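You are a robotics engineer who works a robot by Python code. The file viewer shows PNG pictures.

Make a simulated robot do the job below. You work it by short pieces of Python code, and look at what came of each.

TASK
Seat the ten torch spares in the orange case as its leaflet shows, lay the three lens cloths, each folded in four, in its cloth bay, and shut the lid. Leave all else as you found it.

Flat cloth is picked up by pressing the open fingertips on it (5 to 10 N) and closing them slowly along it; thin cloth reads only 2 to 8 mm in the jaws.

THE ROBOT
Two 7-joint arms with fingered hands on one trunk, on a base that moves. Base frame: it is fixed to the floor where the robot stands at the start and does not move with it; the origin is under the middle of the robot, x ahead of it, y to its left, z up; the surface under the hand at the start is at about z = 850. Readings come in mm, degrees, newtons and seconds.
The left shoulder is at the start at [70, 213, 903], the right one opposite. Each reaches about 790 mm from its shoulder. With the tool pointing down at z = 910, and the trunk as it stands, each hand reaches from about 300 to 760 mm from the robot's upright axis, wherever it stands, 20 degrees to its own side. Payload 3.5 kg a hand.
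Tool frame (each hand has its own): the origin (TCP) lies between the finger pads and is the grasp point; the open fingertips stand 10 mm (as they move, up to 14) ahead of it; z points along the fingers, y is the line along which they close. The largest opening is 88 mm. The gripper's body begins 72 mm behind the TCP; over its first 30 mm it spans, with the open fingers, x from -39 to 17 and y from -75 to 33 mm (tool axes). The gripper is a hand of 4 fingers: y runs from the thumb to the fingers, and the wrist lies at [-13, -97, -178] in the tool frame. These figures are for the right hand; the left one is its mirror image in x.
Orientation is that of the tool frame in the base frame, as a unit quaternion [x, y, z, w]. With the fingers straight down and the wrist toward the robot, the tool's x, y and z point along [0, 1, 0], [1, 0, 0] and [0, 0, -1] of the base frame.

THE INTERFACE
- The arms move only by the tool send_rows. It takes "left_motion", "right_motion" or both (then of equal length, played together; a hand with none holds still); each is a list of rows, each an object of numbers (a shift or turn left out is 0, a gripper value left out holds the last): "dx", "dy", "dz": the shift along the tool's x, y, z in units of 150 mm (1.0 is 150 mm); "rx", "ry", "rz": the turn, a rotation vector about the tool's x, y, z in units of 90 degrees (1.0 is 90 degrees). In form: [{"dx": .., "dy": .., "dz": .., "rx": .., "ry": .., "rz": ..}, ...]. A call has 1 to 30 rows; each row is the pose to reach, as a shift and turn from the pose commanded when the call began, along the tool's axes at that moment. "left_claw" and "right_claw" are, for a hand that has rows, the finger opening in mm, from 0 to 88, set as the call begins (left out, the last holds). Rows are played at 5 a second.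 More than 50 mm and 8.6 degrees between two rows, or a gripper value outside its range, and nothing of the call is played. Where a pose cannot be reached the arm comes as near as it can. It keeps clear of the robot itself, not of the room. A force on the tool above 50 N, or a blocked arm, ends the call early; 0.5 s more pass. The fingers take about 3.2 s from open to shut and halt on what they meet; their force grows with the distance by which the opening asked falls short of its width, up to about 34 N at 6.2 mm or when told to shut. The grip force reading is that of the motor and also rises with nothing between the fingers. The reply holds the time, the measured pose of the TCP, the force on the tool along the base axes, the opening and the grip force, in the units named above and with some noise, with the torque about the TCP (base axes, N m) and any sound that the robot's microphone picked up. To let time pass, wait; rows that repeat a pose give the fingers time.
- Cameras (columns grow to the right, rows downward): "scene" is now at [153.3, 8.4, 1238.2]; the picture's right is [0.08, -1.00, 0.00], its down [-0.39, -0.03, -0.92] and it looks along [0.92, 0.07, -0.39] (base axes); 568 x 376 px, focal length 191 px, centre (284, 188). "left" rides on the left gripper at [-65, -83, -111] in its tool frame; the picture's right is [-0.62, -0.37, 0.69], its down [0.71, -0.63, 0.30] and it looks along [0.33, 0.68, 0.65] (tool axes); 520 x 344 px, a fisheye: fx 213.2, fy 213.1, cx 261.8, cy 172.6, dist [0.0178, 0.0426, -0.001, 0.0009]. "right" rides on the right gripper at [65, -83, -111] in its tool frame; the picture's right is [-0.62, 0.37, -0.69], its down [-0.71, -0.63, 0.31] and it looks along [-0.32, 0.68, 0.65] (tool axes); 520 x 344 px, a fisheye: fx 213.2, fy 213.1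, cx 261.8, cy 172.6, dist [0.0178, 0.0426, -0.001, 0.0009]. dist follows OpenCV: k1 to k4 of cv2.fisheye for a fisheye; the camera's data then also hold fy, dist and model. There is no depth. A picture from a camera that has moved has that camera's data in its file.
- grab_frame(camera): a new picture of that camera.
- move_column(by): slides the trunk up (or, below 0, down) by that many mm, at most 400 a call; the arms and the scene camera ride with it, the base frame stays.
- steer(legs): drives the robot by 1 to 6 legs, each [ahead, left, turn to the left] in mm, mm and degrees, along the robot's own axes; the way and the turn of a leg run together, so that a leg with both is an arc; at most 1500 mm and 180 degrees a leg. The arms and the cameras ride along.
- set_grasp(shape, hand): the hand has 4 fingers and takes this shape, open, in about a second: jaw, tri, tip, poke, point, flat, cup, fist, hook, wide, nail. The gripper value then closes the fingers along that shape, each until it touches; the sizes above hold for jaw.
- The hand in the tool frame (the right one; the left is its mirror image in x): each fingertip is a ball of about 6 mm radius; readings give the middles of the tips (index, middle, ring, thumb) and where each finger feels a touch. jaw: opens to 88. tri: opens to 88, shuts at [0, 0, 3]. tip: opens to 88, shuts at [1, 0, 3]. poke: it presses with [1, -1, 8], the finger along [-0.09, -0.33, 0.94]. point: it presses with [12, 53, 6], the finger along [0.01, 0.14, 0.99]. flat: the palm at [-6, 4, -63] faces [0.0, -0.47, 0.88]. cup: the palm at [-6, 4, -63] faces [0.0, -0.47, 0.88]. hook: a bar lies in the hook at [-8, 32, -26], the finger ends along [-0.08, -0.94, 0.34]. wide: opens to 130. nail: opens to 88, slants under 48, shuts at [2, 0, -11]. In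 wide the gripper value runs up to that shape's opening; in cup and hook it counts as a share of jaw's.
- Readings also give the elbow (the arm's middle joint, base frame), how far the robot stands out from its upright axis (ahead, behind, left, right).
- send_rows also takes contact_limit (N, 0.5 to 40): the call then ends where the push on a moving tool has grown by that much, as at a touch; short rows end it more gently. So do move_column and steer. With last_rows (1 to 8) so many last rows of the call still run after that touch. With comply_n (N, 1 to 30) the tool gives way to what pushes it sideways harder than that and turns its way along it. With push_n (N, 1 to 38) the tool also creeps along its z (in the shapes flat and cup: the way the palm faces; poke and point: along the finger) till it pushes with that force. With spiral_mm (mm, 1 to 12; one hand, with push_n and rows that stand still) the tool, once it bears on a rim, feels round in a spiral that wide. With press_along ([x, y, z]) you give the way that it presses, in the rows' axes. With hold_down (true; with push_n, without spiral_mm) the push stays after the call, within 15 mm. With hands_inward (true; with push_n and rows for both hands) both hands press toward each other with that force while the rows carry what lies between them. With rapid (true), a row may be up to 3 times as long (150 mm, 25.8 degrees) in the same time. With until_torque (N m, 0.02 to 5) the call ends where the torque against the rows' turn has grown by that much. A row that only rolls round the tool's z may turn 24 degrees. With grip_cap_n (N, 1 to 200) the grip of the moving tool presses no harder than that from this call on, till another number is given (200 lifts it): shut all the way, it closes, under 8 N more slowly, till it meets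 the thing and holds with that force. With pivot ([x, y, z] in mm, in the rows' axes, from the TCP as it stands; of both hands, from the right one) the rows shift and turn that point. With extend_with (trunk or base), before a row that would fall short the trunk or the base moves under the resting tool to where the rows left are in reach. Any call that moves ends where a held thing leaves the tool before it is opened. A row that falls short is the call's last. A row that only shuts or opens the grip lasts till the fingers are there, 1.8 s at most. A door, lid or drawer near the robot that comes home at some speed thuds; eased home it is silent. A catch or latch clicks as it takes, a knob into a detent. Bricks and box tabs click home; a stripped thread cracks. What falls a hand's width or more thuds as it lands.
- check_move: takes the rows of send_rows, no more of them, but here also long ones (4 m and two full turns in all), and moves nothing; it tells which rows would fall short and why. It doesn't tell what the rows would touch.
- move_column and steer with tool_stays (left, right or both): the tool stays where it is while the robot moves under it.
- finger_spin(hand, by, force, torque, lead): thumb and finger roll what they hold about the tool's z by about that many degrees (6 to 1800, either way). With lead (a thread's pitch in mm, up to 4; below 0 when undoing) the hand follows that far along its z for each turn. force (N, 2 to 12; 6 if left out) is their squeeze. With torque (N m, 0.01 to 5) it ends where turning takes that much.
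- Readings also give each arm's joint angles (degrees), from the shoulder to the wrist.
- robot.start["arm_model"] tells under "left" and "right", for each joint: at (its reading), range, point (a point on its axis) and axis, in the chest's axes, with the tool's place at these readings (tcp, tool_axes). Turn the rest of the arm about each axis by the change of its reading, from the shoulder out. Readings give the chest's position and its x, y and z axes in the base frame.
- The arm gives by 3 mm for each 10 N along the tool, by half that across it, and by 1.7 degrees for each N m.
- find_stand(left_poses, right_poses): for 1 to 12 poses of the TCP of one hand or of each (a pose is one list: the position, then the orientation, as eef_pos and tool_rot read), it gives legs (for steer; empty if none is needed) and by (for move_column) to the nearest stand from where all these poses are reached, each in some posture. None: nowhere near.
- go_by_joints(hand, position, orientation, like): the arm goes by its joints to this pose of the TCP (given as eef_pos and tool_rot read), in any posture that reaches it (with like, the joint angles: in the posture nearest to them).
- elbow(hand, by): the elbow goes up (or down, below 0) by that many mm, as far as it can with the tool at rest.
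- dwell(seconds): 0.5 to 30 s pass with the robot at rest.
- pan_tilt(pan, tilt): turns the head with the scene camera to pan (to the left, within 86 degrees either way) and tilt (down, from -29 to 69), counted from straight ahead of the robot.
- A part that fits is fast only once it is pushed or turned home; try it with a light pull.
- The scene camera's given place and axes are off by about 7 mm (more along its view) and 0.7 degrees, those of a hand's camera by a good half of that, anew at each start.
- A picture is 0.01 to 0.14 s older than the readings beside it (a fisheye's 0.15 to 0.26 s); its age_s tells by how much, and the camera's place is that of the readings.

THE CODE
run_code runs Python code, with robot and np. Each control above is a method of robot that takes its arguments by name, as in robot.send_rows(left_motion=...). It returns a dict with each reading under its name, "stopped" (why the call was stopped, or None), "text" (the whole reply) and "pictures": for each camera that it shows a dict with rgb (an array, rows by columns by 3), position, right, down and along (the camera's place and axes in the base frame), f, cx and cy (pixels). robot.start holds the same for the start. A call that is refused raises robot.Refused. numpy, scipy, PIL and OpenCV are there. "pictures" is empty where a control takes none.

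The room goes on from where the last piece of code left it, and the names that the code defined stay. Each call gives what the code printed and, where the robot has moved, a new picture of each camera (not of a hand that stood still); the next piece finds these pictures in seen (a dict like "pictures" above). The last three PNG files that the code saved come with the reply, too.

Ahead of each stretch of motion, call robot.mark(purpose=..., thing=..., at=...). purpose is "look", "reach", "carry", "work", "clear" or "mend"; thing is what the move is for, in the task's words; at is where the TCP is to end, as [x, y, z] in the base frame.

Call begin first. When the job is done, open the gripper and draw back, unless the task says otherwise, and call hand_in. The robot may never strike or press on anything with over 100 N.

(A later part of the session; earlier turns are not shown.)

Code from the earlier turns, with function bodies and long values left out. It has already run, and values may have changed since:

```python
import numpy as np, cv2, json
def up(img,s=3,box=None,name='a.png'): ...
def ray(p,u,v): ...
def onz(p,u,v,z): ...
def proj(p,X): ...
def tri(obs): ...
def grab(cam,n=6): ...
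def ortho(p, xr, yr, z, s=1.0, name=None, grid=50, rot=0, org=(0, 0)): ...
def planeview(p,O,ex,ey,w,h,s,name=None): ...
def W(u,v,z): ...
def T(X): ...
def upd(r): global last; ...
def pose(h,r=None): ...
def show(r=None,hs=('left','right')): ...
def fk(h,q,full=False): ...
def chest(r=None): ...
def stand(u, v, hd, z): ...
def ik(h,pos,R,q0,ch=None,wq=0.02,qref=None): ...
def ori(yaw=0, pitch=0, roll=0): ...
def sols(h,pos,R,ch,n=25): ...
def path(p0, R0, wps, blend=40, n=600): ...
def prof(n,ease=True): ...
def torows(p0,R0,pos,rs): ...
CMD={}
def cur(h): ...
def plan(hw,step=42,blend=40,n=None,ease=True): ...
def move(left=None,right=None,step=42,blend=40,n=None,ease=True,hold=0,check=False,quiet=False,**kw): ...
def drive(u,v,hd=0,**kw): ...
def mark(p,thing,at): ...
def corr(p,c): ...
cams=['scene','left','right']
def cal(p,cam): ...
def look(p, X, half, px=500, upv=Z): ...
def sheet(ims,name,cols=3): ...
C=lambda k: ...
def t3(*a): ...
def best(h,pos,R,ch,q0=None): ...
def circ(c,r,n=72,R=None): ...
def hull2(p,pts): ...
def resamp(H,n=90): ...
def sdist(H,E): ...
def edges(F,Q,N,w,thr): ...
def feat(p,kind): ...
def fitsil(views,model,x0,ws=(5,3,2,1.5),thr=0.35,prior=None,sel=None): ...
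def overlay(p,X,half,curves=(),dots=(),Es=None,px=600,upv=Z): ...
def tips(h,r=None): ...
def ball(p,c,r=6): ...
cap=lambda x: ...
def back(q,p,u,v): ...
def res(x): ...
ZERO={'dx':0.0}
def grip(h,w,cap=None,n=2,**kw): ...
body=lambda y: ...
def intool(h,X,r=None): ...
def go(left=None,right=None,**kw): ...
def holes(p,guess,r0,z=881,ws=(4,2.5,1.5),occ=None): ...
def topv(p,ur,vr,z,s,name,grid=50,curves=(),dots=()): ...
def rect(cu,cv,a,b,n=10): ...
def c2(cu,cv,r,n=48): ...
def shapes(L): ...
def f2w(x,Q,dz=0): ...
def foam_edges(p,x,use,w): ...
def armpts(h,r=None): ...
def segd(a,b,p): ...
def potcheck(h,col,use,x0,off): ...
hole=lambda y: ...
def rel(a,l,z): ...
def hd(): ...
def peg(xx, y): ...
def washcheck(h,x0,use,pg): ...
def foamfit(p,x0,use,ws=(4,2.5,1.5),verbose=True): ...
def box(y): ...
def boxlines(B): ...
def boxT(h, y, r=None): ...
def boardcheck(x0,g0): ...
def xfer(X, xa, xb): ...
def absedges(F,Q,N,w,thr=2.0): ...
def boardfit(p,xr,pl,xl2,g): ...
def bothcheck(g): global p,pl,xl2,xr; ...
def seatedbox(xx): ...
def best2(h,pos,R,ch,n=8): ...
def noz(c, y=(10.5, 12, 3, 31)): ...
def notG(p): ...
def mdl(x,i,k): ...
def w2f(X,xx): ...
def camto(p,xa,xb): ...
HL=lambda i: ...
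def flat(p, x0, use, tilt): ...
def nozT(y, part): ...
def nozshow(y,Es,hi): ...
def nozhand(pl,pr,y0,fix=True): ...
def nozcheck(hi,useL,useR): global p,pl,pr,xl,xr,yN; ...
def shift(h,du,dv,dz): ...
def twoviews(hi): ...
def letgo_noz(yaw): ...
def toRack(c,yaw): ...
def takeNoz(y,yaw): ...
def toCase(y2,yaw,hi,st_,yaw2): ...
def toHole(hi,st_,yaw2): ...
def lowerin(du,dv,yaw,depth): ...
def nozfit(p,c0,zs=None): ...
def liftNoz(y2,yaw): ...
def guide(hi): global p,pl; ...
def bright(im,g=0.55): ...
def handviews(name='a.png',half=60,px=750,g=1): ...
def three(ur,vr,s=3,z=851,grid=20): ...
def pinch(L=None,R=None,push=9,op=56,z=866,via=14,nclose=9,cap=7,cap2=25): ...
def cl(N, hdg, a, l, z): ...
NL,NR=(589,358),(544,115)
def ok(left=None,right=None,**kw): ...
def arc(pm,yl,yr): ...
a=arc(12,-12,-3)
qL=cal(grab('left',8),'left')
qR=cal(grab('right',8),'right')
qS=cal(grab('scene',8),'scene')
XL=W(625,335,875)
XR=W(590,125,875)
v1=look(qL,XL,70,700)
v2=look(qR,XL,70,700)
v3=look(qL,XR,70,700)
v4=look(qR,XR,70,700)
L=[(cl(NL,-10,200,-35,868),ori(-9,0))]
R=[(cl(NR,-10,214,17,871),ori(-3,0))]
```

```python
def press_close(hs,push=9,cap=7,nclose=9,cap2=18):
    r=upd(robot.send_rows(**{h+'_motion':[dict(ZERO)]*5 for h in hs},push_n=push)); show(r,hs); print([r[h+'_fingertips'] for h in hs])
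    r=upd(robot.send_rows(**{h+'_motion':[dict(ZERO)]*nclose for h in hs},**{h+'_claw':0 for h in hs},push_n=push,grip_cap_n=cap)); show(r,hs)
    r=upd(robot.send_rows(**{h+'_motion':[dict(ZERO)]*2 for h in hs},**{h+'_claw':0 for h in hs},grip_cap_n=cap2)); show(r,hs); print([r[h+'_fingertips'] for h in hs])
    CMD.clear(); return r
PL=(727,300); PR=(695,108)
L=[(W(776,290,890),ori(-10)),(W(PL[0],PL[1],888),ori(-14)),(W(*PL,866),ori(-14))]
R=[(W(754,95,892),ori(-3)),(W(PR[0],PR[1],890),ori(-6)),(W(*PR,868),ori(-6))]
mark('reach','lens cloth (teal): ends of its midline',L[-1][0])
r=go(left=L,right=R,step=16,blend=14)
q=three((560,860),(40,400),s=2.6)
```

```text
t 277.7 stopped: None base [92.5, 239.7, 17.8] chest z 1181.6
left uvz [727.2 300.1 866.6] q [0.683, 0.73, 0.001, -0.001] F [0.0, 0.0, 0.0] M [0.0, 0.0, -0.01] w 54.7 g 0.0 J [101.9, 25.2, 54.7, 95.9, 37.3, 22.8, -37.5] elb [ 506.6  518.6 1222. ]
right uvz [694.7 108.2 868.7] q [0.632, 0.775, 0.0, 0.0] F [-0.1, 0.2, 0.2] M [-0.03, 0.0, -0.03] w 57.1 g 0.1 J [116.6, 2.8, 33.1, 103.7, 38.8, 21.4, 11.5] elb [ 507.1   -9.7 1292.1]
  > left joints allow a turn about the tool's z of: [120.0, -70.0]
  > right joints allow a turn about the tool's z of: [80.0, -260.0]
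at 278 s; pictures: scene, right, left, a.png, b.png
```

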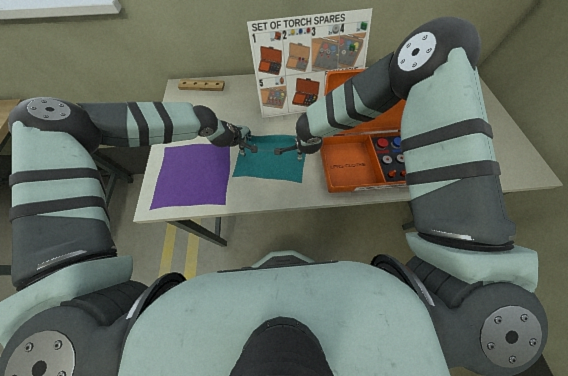

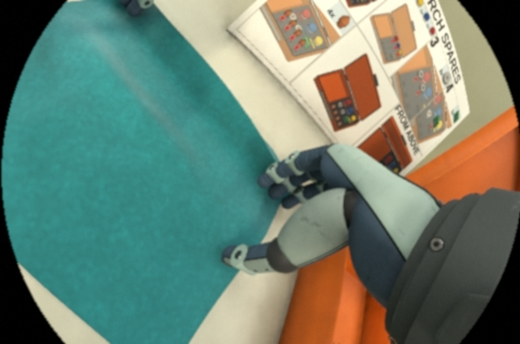

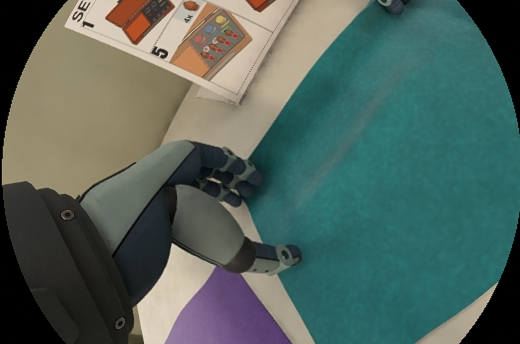

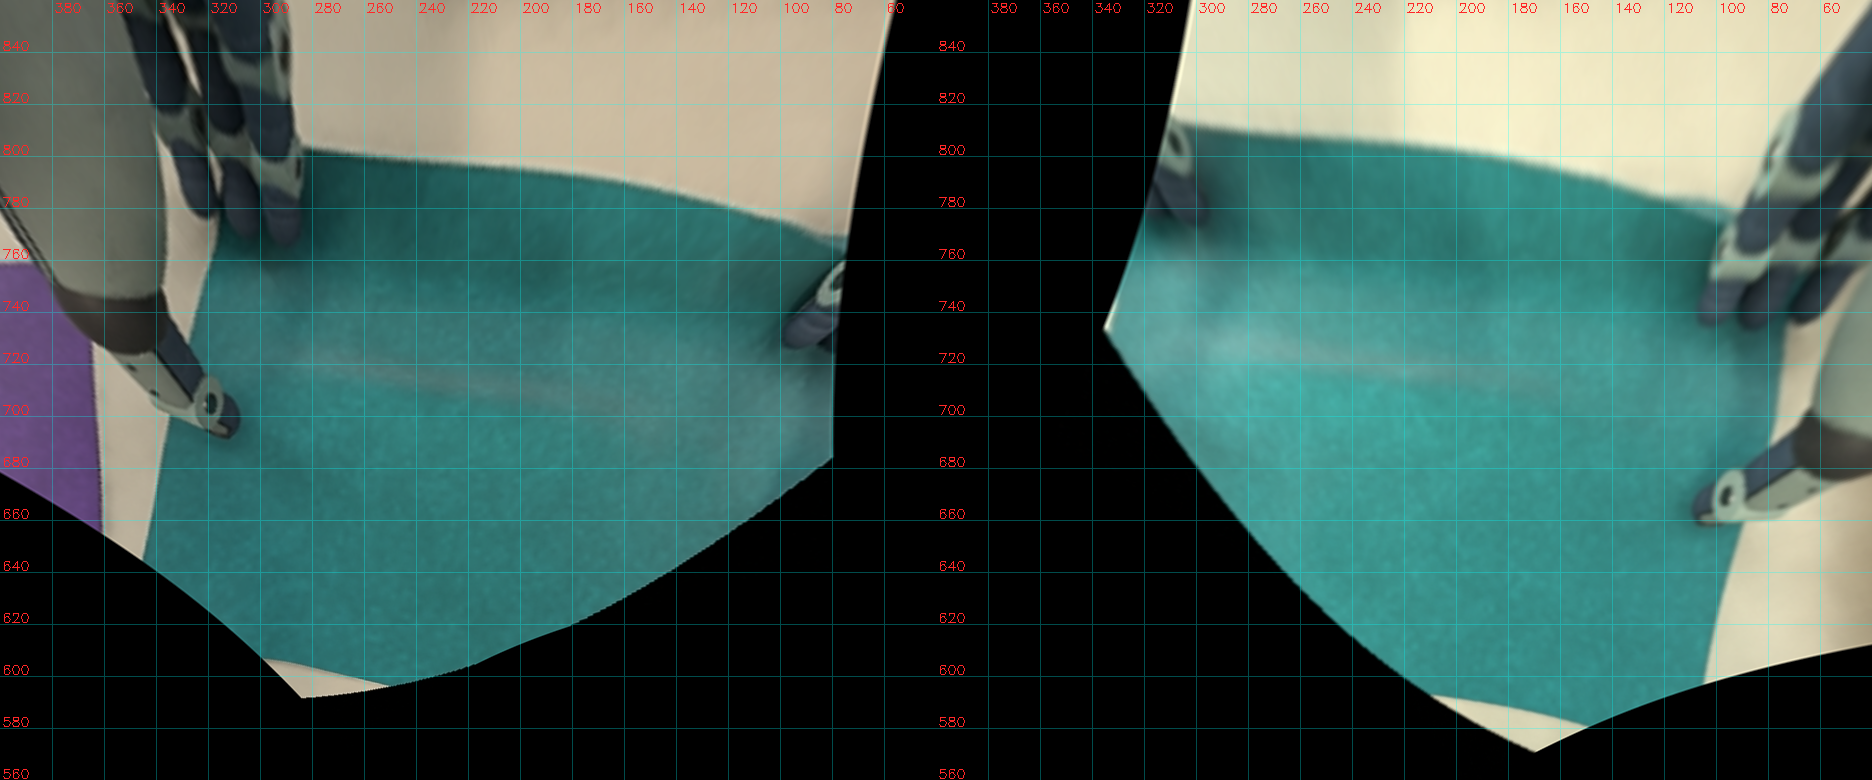

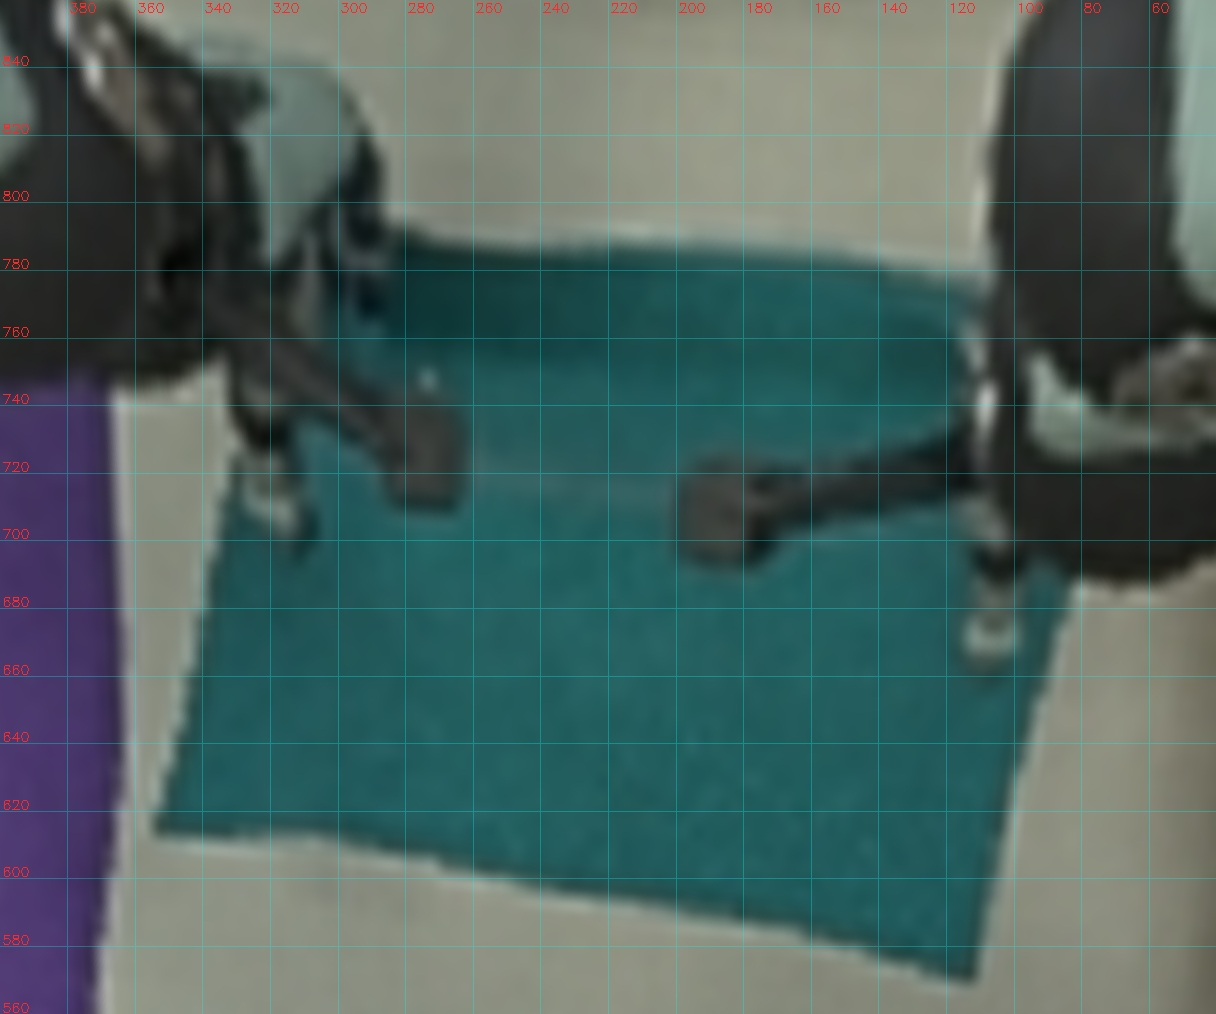

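```python
mark('work','lens cloth (teal): pinch midline',pose('left')[0])
press_close(['left','right'])
pl,pr=pose('left')[0],pose('right')[0]
L=[(W(727,300,900),ori(-14))]; R=[(W(695,108,902),ori(-6))]
mark('work','lens cloth (teal): first fold',L[-1][0])
r=go(left=L,right=R,step=8)
handviews('c.png',half=130,px=700)
```

```text
t 279.4 stopped: None base [92.5, 239.7, 17.8] chest z 1181.7
left uvz [728.6 299.3 860.4] q [0.683, 0.731, 0.005, 0.004] F [-0.6, 0.7, 10.7] M [0.06, -0.03, 0.01] w 57.1 g 0.0 J [100.7, 24.7, 54.1, 94.7, 35.6, 23.5, -38.2] elb [ 508.2  517.  1217. ]
right uvz [696.  108.  862.5] q [0.632, 0.775, 0.004, 0.002] F [0.9, 0.0, 11.0] M [-0.09, -0.03, -0.02] w 55.0 g 0.0 J [115.2, 2.4, 32.6, 102.5, 38.2, 22.3, 11.2] elb [ 509.8   -7.2 1286.1]
  > left joints allow a turn about the tool's z of: [110.0, -70.0]
  > right joints allow a turn about the tool's z of: [80.0, -260.0]
[[[-5.0, 33.9, 3.1], [8.9, 32.5, 2.9], [23.0, 34.0, 1.1], [0.0, -36.6, 3.0]], [[5.6, 33.9, 3.5], [-8.6, 33.5, 2.7], [-23.6, 33.8, -0.7], [-0.5, -34.0, 3.0]]]
t 284.1 stopped: None base [92.5, 239.7, 17.8] chest z 1181.6
left uvz [728.7 299.1 862. ] q [0.683, 0.731, 0.004, 0.003] F [1.1, 0.1, 9.7] M [0.05, -0.03, 0.0] w 0.0 g 7.2 J [101.0, 24.7, 54.2, 94.8, 35.9, 23.2, -38.1] elb [ 508.4  517.  1218.1]
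right uvz [695.6 108.8 863.8] q [0.632, 0.775, 0.002, 0.0] F [0.1, 0.3, 7.9] M [-0.04, 0.04, -0.03] w 0.0 g 7.1 J [115.5, 2.5, 32.7, 102.6, 38.2, 21.8, 11.2] elb [ 509.5   -8.2 1286.8]
  > left joints allow a turn about the tool's z of: [120.0, -70.0]
  > right joints allow a turn about the tool's z of: [80.0, -260.0]
t 284.8 stopped: None base [92.5, 239.7, 17.8] chest z 1181.6
left uvz [728.6 299.7 861.9] q [0.683, 0.731, 0.003, 0.003] F [0.6, 0.5, 9.4] M [0.06, -0.03, 0.01] w 0.0 g 17.6 J [101.0, 24.7, 54.2, 94.8, 35.9, 23.2, -38.1] elb [ 507.3  517.4 1218.1]
right uvz [695.4 109.1 863.8] q [0.632, 0.775, 0.002, 0.0] F [-0.4, 0.2, 8.5] M [-0.06, 0.06, -0.04] w 0.0 g 18.5 J [115.5, 2.5, 32.7, 102.7, 38.2, 21.9, 11.2] elb [ 509.5   -8.2 1286.8]
  > left joints allow a turn about the tool's z of: [120.0, -70.0]
  > right joints allow a turn about the tool's z of: [80.0, -260.0]
[[[-5.1, 2.3, 4.0], [4.6, 2.1, 4.3], [23.0, -1.4, 0.9], [-0.5, -9.4, 4.4]], [[5.4, 1.4, 2.7], [-6.2, 1.0, 4.3], [-24.7, -1.0, 0.4], [-0.6, -10.3, 2.3]]]
t 286.8 stopped: None base [92.5, 239.7, 17.8] chest z 1181.5
left uvz [725.7 300.3 894.3] q [0.686, 0.727, -0.005, -0.003] F [0.1, -1.1, -0.2] M [0.03, 0.0, 0.01] w 0.0 g 18.1 J [106.0, 25.8, 55.4, 97.8, 40.1, 19.7, -35.9] elb [ 501.6  522.3 1242. ]
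right uvz [694.5 106.8 897.5] q [0.632, 0.775, -0.001, -0.001] F [-0.3, 1.1, 0.0] M [-0.02, -0.03, -0.05] w 0.0 g 18.1 J [121.3, 4.0, 34.2, 106.2, 39.7, 18.6, 11.7] elb [ 497.1  -14.9 1315. ]
  > left joints allow a turn about the tool's z of: [120.0, -70.0]
  > right joints allow a turn about the tool's z of: [80.0, -260.0]
at 287 s; pictures: scene, right, left, c.png
```

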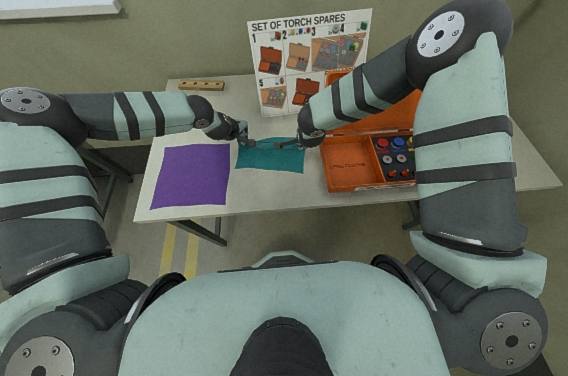

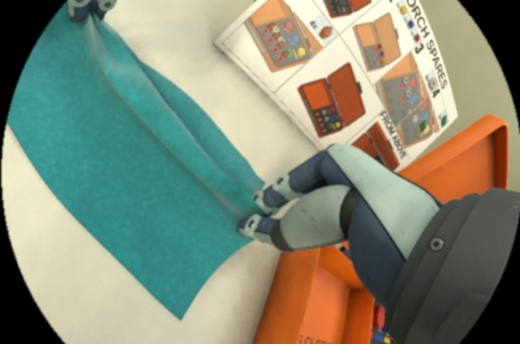

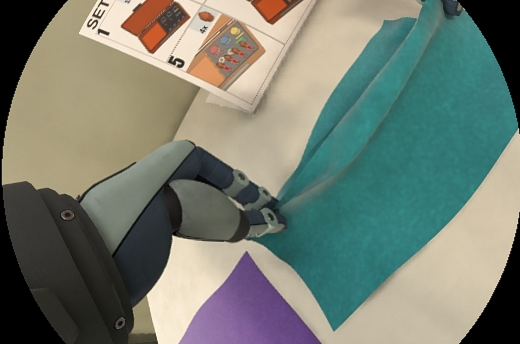

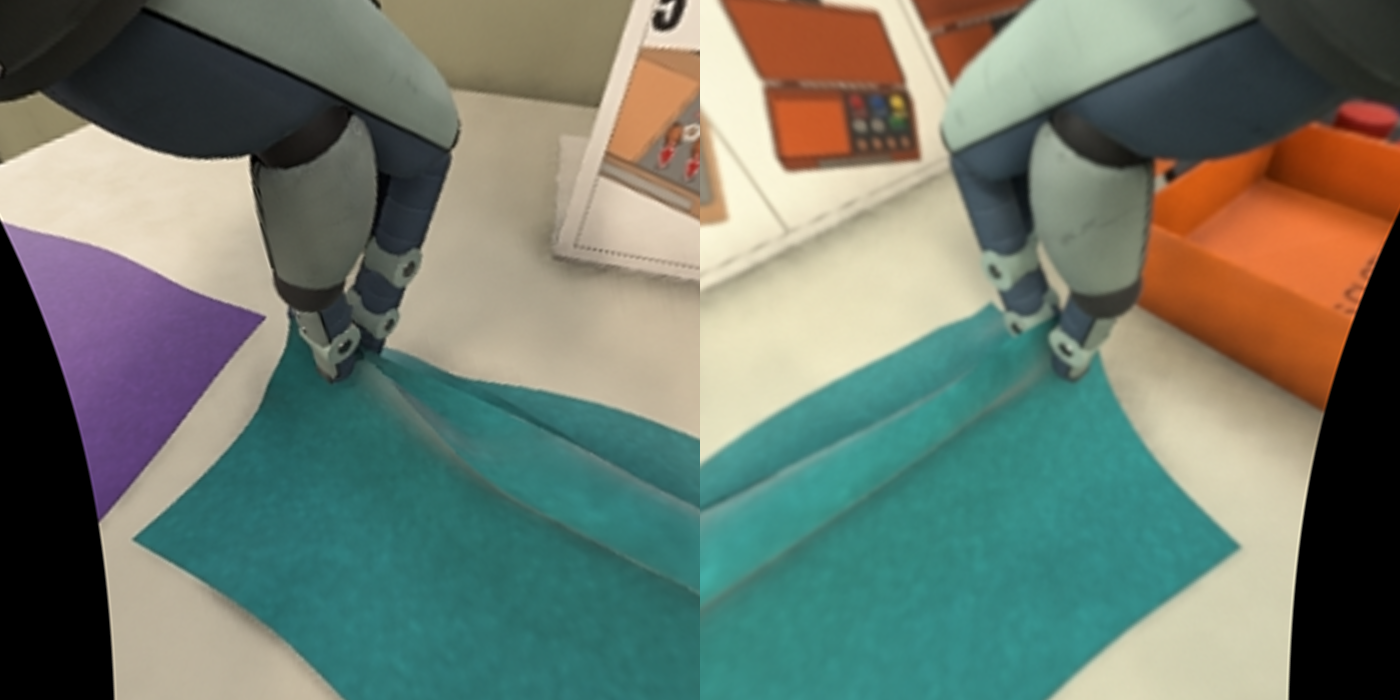

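```python
L=[(W(715,303,950),ori(-11)),(W(660,305,985),ori(-6))]; R=[(W(692,110,952),ori(-2)),(W(660,111,987),ori(5))]
mark('work','lens cloth (teal): first fold',L[-1][0])
r=go(left=L,right=R,step=16,blend=25)
q=three((500,860),(40,400),s=2.4)
handviews('c.png',half=150,px=700)
```

```text
t 289.1 stopped: None base [92.5, 239.7, 17.8] chest z 1182.5
left uvz [660.3 304.8 984.8] q [0.63, 0.777, 0.001, 0.001] F [0.0, 0.2, -0.4] M [-0.02, 0.0, -0.02] w 0.0 g 17.7 J [120.7, 28.2, 61.4, 118.1, 60.3, 19.2, -9.1] elb [ 473.1  531.3 1310.2]
right uvz [660.4 111.3 987.1] q [0.552, 0.834, -0.003, 0.001] F [0.1, 0.3, -0.1] M [-0.03, 0.01, -0.03] w 0.0 g 18.7 J [137.8, 11.2, 37.3, 118.8, 36.8, 12.0, 2.0] elb [ 445.7  -50.8 1384.2]
  > left joints allow a turn about the tool's z of: [210.0, -100.0]
  > right joints allow a turn about the tool's z of: [90.0, -220.0]
at 293 s; pictures: scene, right, left, a.png, b.png, c.png
```

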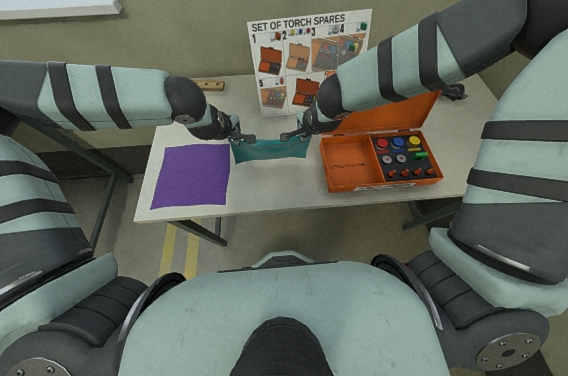

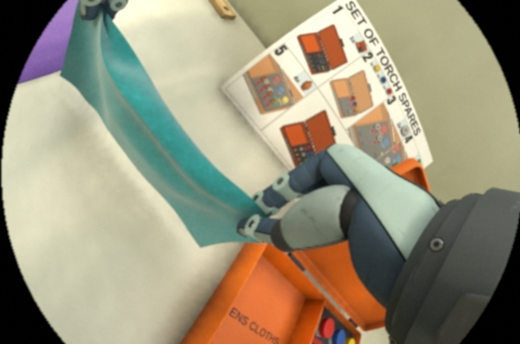

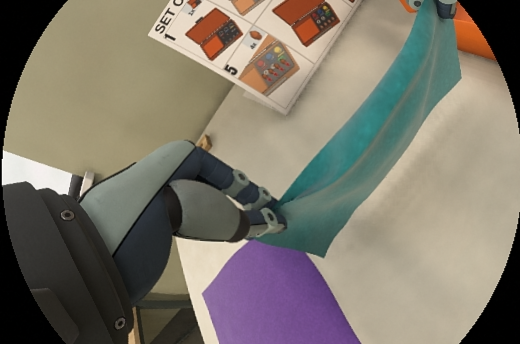

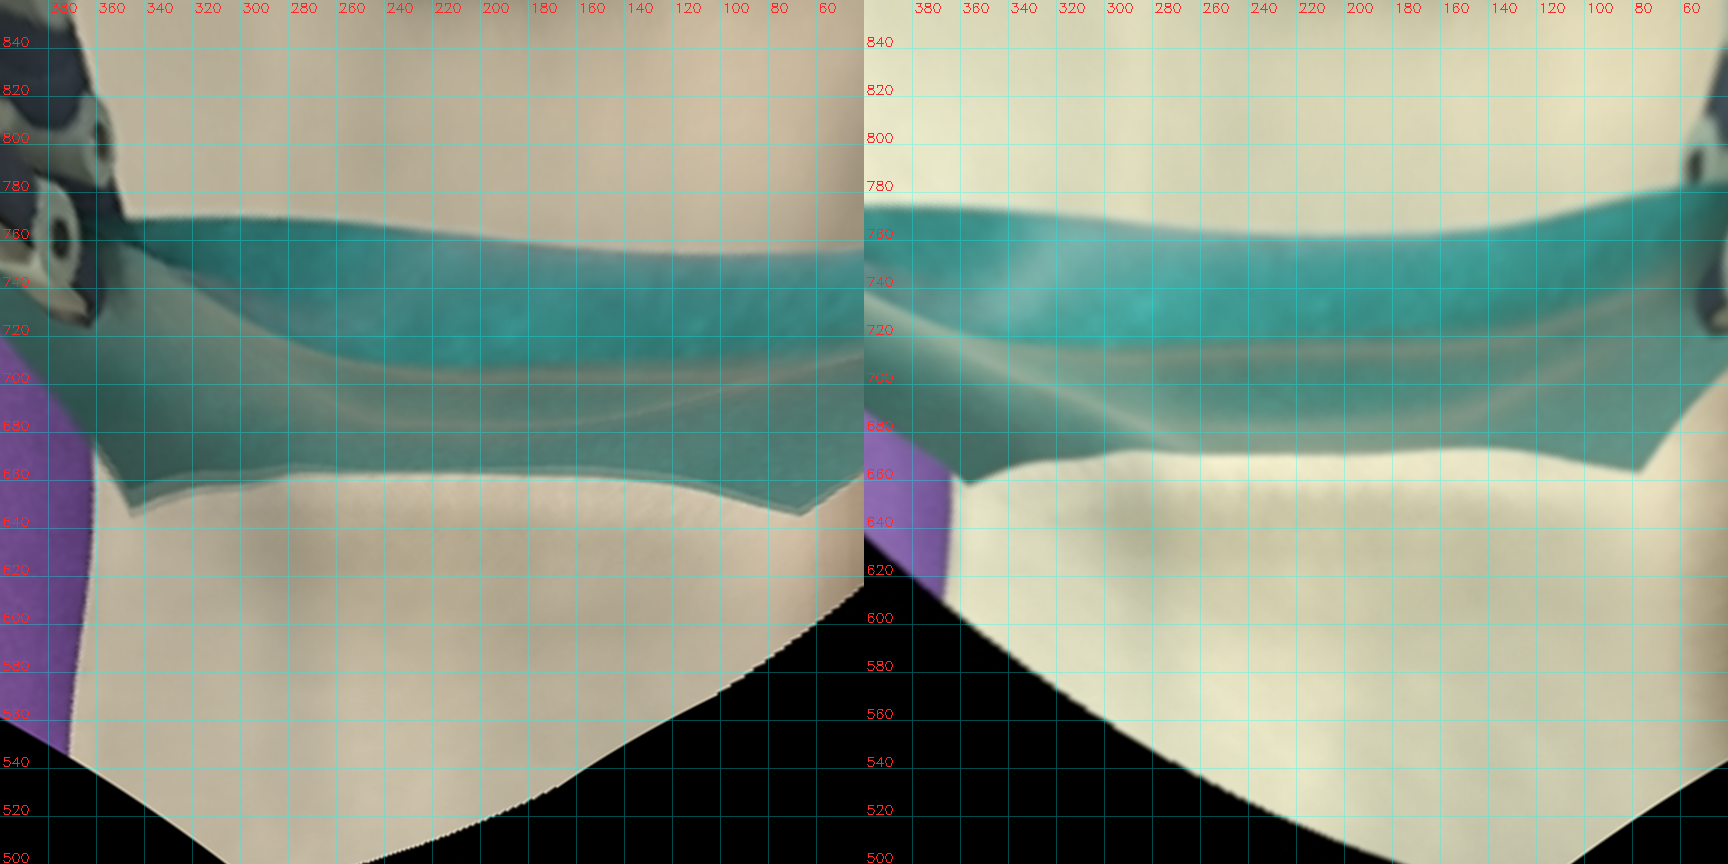

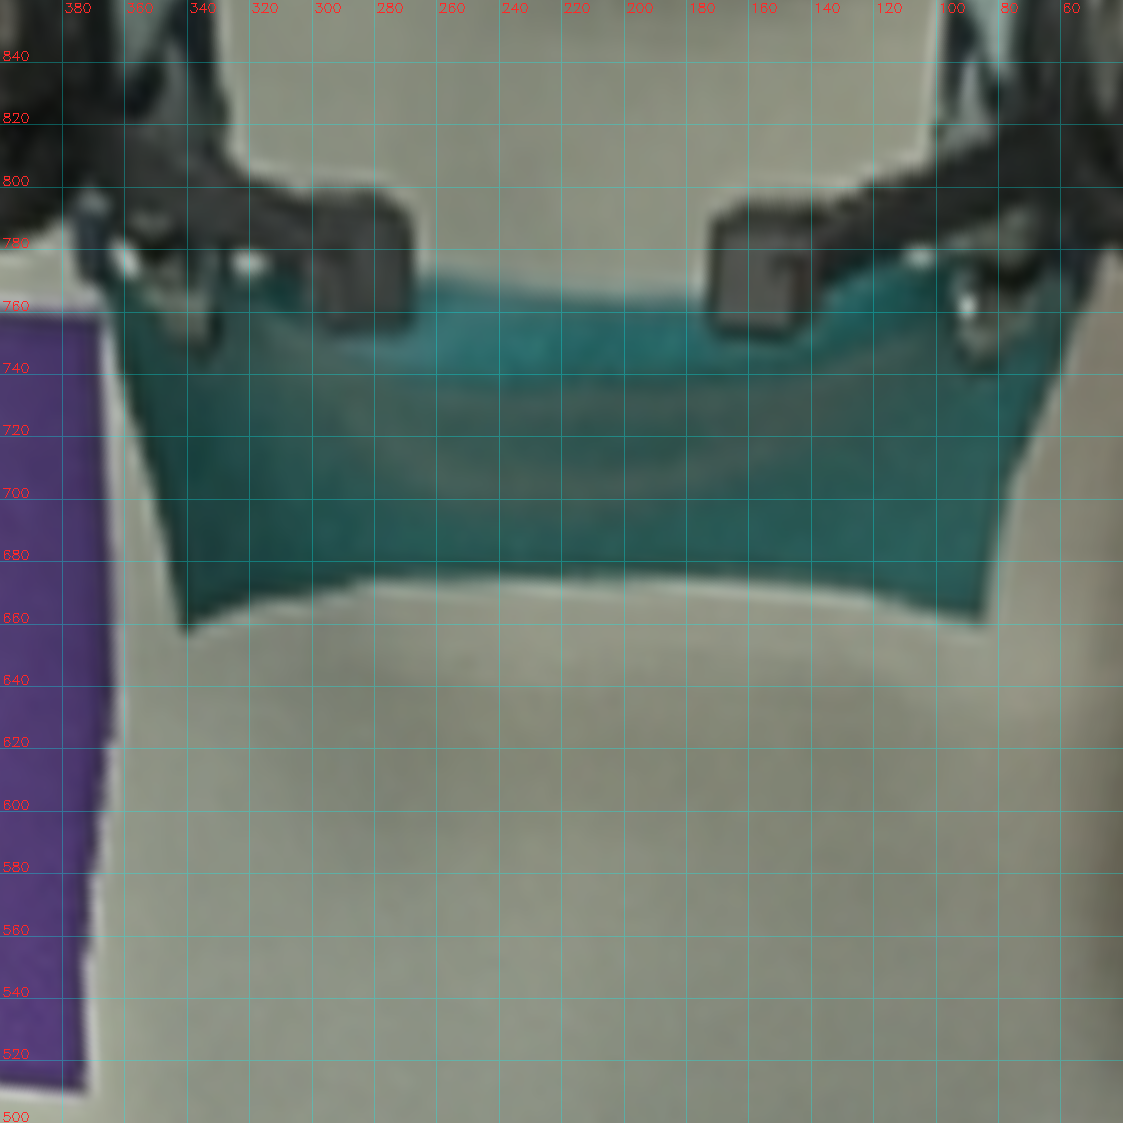

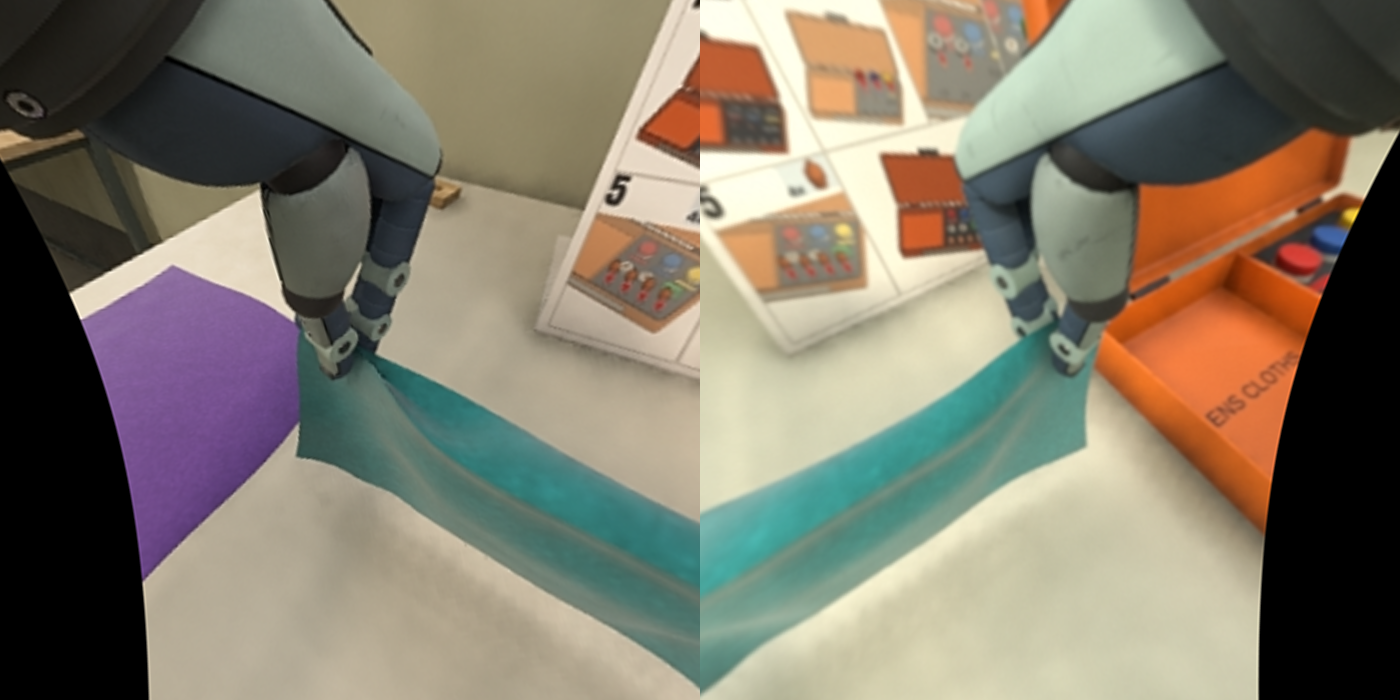

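```python
def triz(obs,z=851):
    # obs: [(pic,u,v)] apparent table-plane coordinates in top views
    A=np.zeros((3,3));b=np.zeros(3);Rr=[]
    for p,u,v in obs:
        o=np.array(p['position']); d=W(u,v,z)-o; d/=np.linalg.norm(d); M=np.eye(3)-np.outer(d,d);A+=M;b+=M@o;Rr.append((o,M))
    X=np.linalg.solve(A,b); return T(X),[round(float(np.linalg.norm(M@(X-o))),1) for o,M in Rr]
print(triz([(q['left'],646,345),(q['right'],657,357),(q['scene'],657,341)]))
print(triz([(q['left'],646,66),(q['right'],663,77),(q['scene'],659,84)]))
print(triz([(q['left'],663,205),(q['right'],671,210),(q['scene'],674,207)]))
print([T(q[c]['position']) for c in cams])
for pm in (-20,-30):
  L=[(W(675,305,962),ori(-6,pm*.3)),(W(720,305,948),ori(-6,pm*.6)),(W(757,305,912),ori(-6,pm*.9)),(W(782,305,876),ori(-6,pm))]
  R=[(W(675,109,964),ori(5,pm*.3)),(W(720,109,950),ori(5,pm*.6)),(W(757,109,914),ori(5,pm*.9)),(W(782,109,878),ori(5,pm))]
  print(ok(L,R,step=16,blend=20))
```

```text
(array([642.1, 335.1, 877.7]), [4.2, 5.7, 1.6])
(array([642.4,  89.4, 882.7]), [6.1, 8.7, 2.8])
(array([659.7, 207.2, 871.2]), [4.2, 3.2, 1.1])
[array([ 282.9,  194.6, 1448.7]), array([ 569.7,  246.6, 1095.8]), array([ 573.2,  172.2, 1101.1])]
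['every row is in reach']
['every row is in reach']
at 293 s; pictures: scene
```

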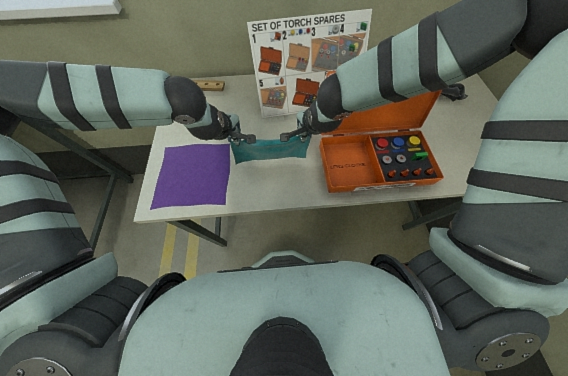

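```python
pm=-28
L=[(W(675,305,962),ori(-6,pm*.3)),(W(720,305,948),ori(-6,pm*.6)),(W(757,305,912),ori(-6,pm*.9)),(W(782,305,876),ori(-6,pm))]
R=[(W(675,109,964),ori(5,pm*.3)),(W(720,109,950),ori(5,pm*.6)),(W(757,109,914),ori(5,pm*.9)),(W(782,109,878),ori(5,pm))]
mark('work','lens cloth (teal): first fold',L[-1][0])
r=go(left=L,right=R,step=16,blend=20)
q=three((560,860),(40,400),s=2.4)
handviews('c.png',half=150,px=700)
```

```text
t 297.2 stopped: None base [92.5, 239.7, 17.8] chest z 1182.5
left uvz [784.1 303.9 876.1] q [0.611, 0.753, -0.187, -0.153] F [-0.8, -0.5, 0.9] M [0.07, -0.1, 0.01] w 0.0 g 17.9 J [91.9, -9.1, 34.3, 22.8, 52.4, -44.6, -44.2] elb [ 521.6  352.1 1168. ]
right uvz [782.  108.9 877.8] q [0.538, 0.808, -0.198, -0.134] F [0.0, 0.5, 0.4] M [-0.05, 0.0, -0.02] w 0.0 g 18.5 J [100.5, -7.2, 22.3, 42.1, 30.5, -44.6, -19.7] elb [ 523.8   36.6 1210.1]
  > left joints allow a turn about the tool's z of: [30.0, -30.0]
  > right joints allow a turn about the tool's z of: [30.0, -40.0]
at 297 s; pictures: scene, right, left, a.png, b.png, c.png
```

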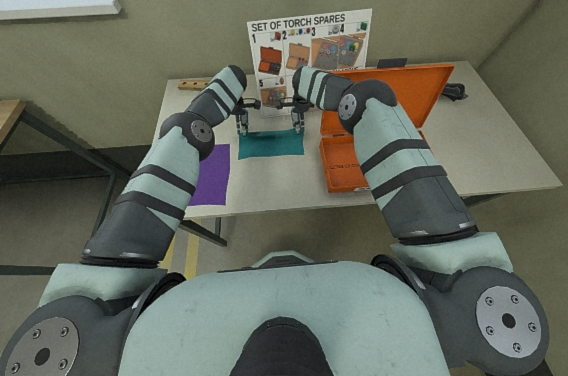

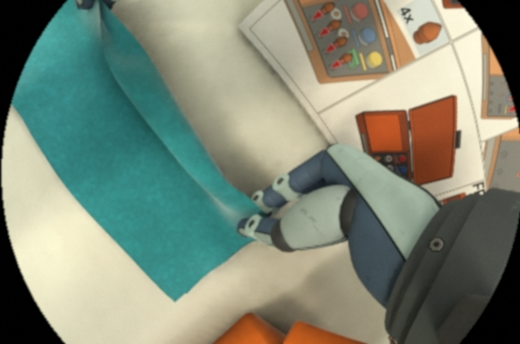

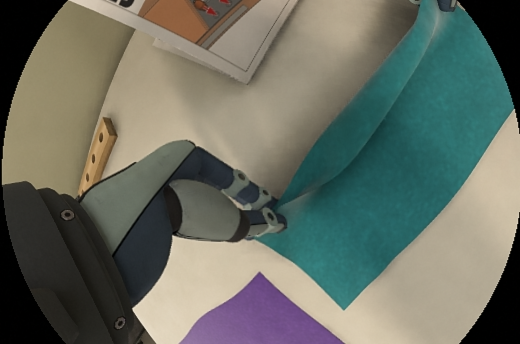

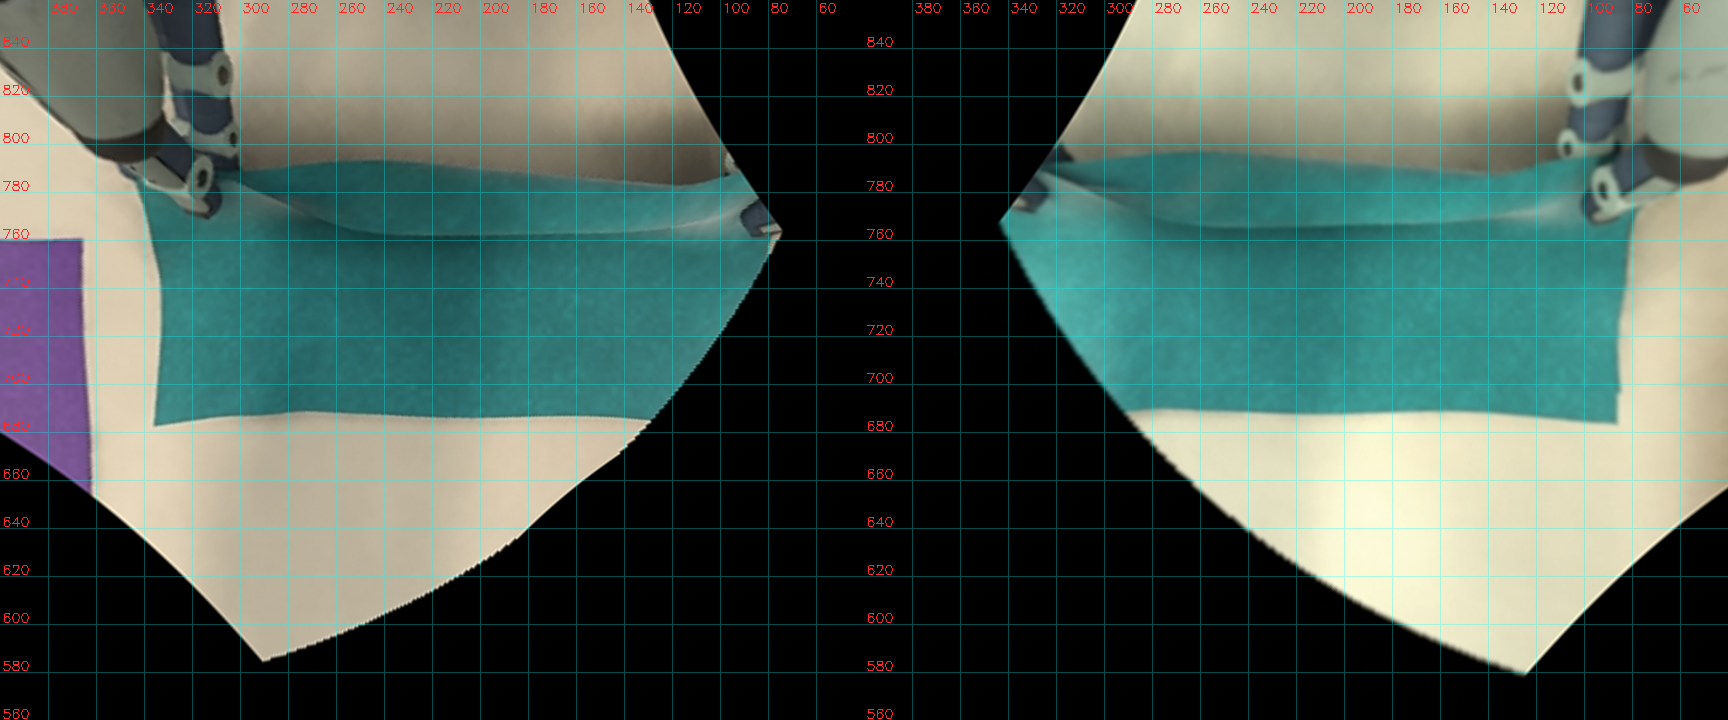

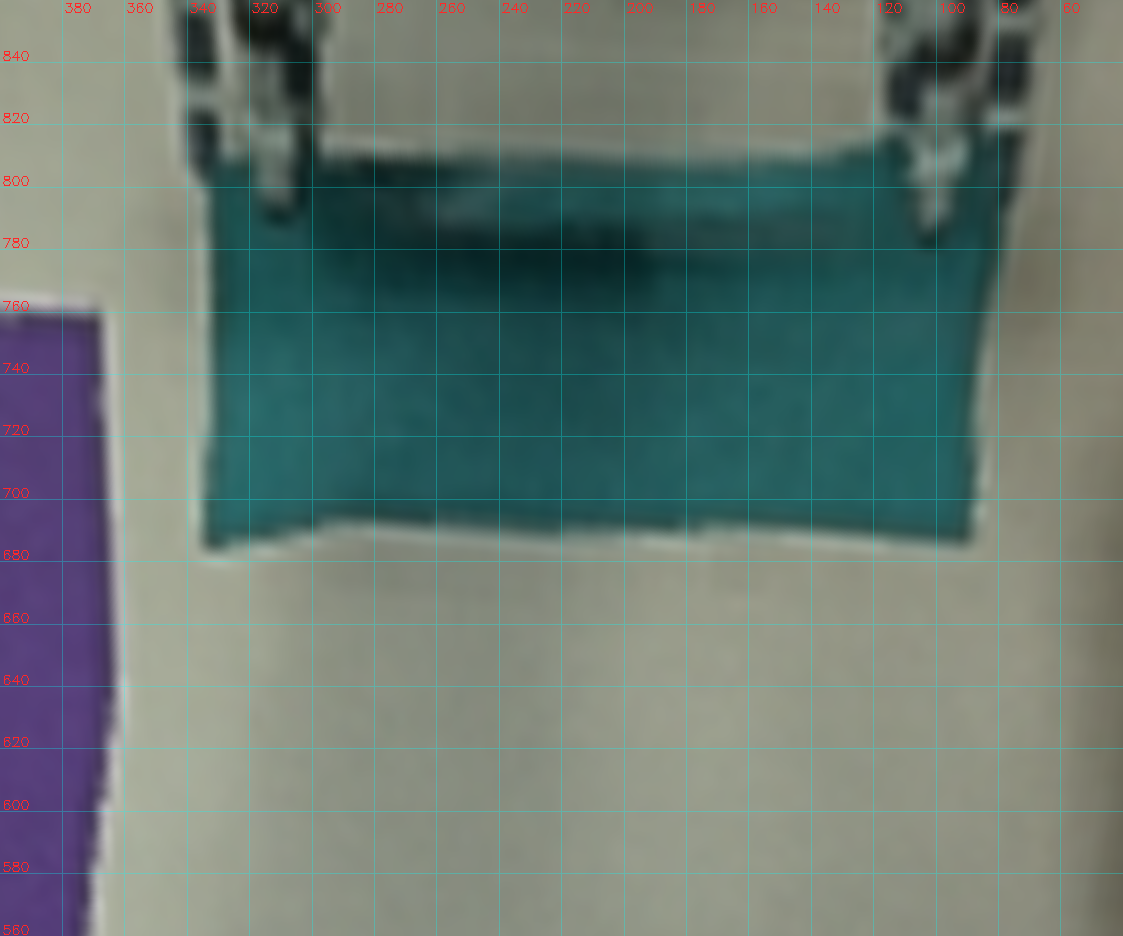

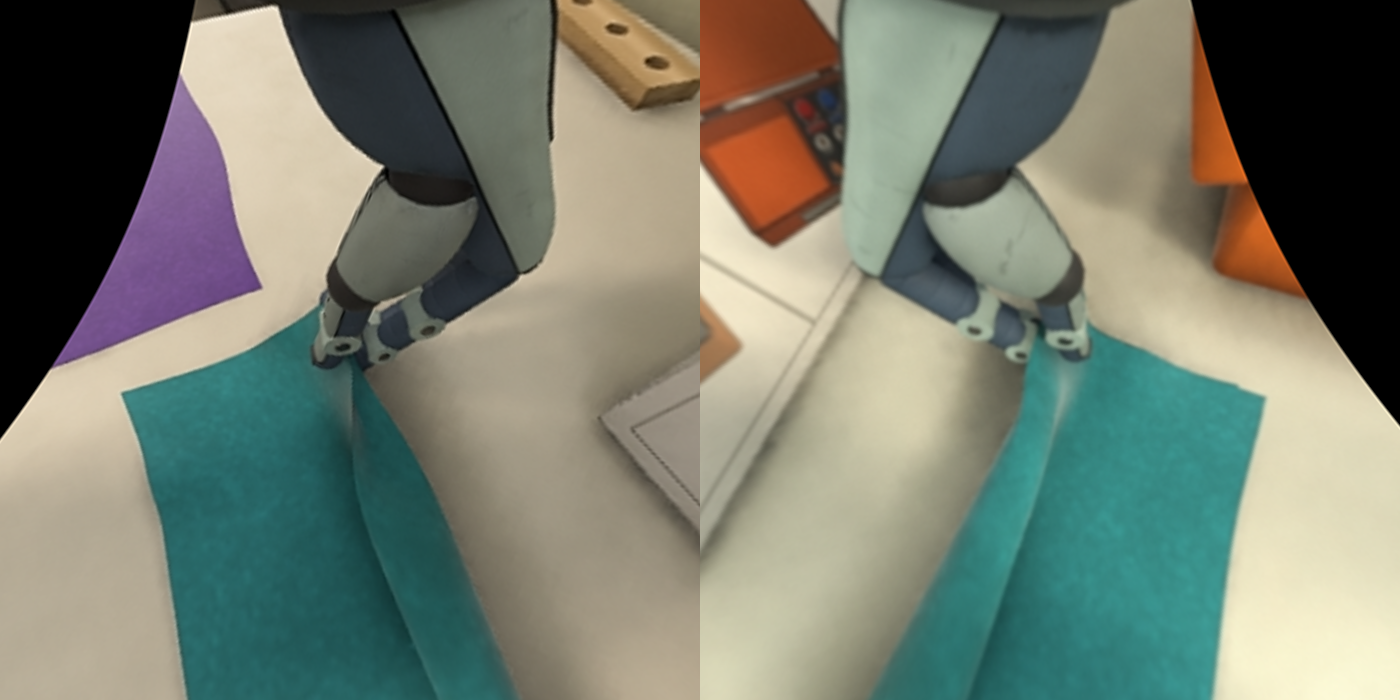

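```python
mark('clear','lens cloth (teal)',W(800,305,915))
L=[(W(790,305,878),ori(-6,pm))]; R=[(W(788,109,880),ori(5,pm))]
r=go(left=L,right=R,n=6,left_claw=36,right_claw=36,ease=False)
L=[(W(803,305,884),ori(-6,-22)),(W(795,310,925),ori(-6,-10))]; R=[(W(801,109,886),ori(5,-22)),(W(790,112,927),ori(12,-10))]
r=go(left=L,right=R,step=14,blend=12)
q=three((620,880),(40,400),s=2.4)
handviews('c.png',half=150,px=700)
```

```text
t 299.4 stopped: None base [92.5, 239.7, 17.8] chest z 1182.5
left uvz [787.6 305.9 877.6] q [0.614, 0.751, -0.187, -0.154] F [-1.0, -0.4, 0.6] M [0.07, -0.13, 0.01] w 35.5 g 0.0 J [91.5, -9.7, 29.9, 21.5, 49.0, -48.4, -41.7] elb [ 521.   350.2 1164.9]
right uvz [788.7 109.7 880.1] q [0.538, 0.807, -0.203, -0.135] F [-0.2, 0.2, 0.2] M [-0.01, -0.03, -0.01] w 36.0 g 0.0 J [98.4, -8.8, 19.8, 36.4, 29.8, -48.8, -19.5] elb [ 523.3   44.1 1198. ]
  > left joints allow a turn about the tool's z of: [30.0, -30.0]
  > right joints allow a turn about the tool's z of: [30.0, -30.0]
t 302.6 stopped: None base [92.5, 239.7, 17.8] chest z 1181.7
left uvz [795.  309.8 925.1] q [0.628, 0.773, -0.07, -0.055] F [-0.2, -0.7, 0.1] M [0.09, -0.01, 0.02] w 35.5 g 0.0 J [104.7, 13.3, 57.9, 65.6, 51.0, -4.1, -38.5] elb [ 519.2  458.9 1240.9]
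right uvz [788.5 112.2 926.8] q [0.5, 0.861, -0.078, -0.044] F [0.1, 0.2, 0.2] M [-0.03, 0.03, -0.02] w 36.0 g 0.0 J [115.5, 3.7, 31.5, 72.0, 27.2, -15.5, -22.7] elb [ 509.7  -14.6 1286.9]
  > left joints allow a turn about the tool's z of: [70.0, -40.0]
  > right joints allow a turn about the tool's z of: [50.0, -70.0]
at 303 s; pictures: scene, right, left, a.png, b.png, c.png
```

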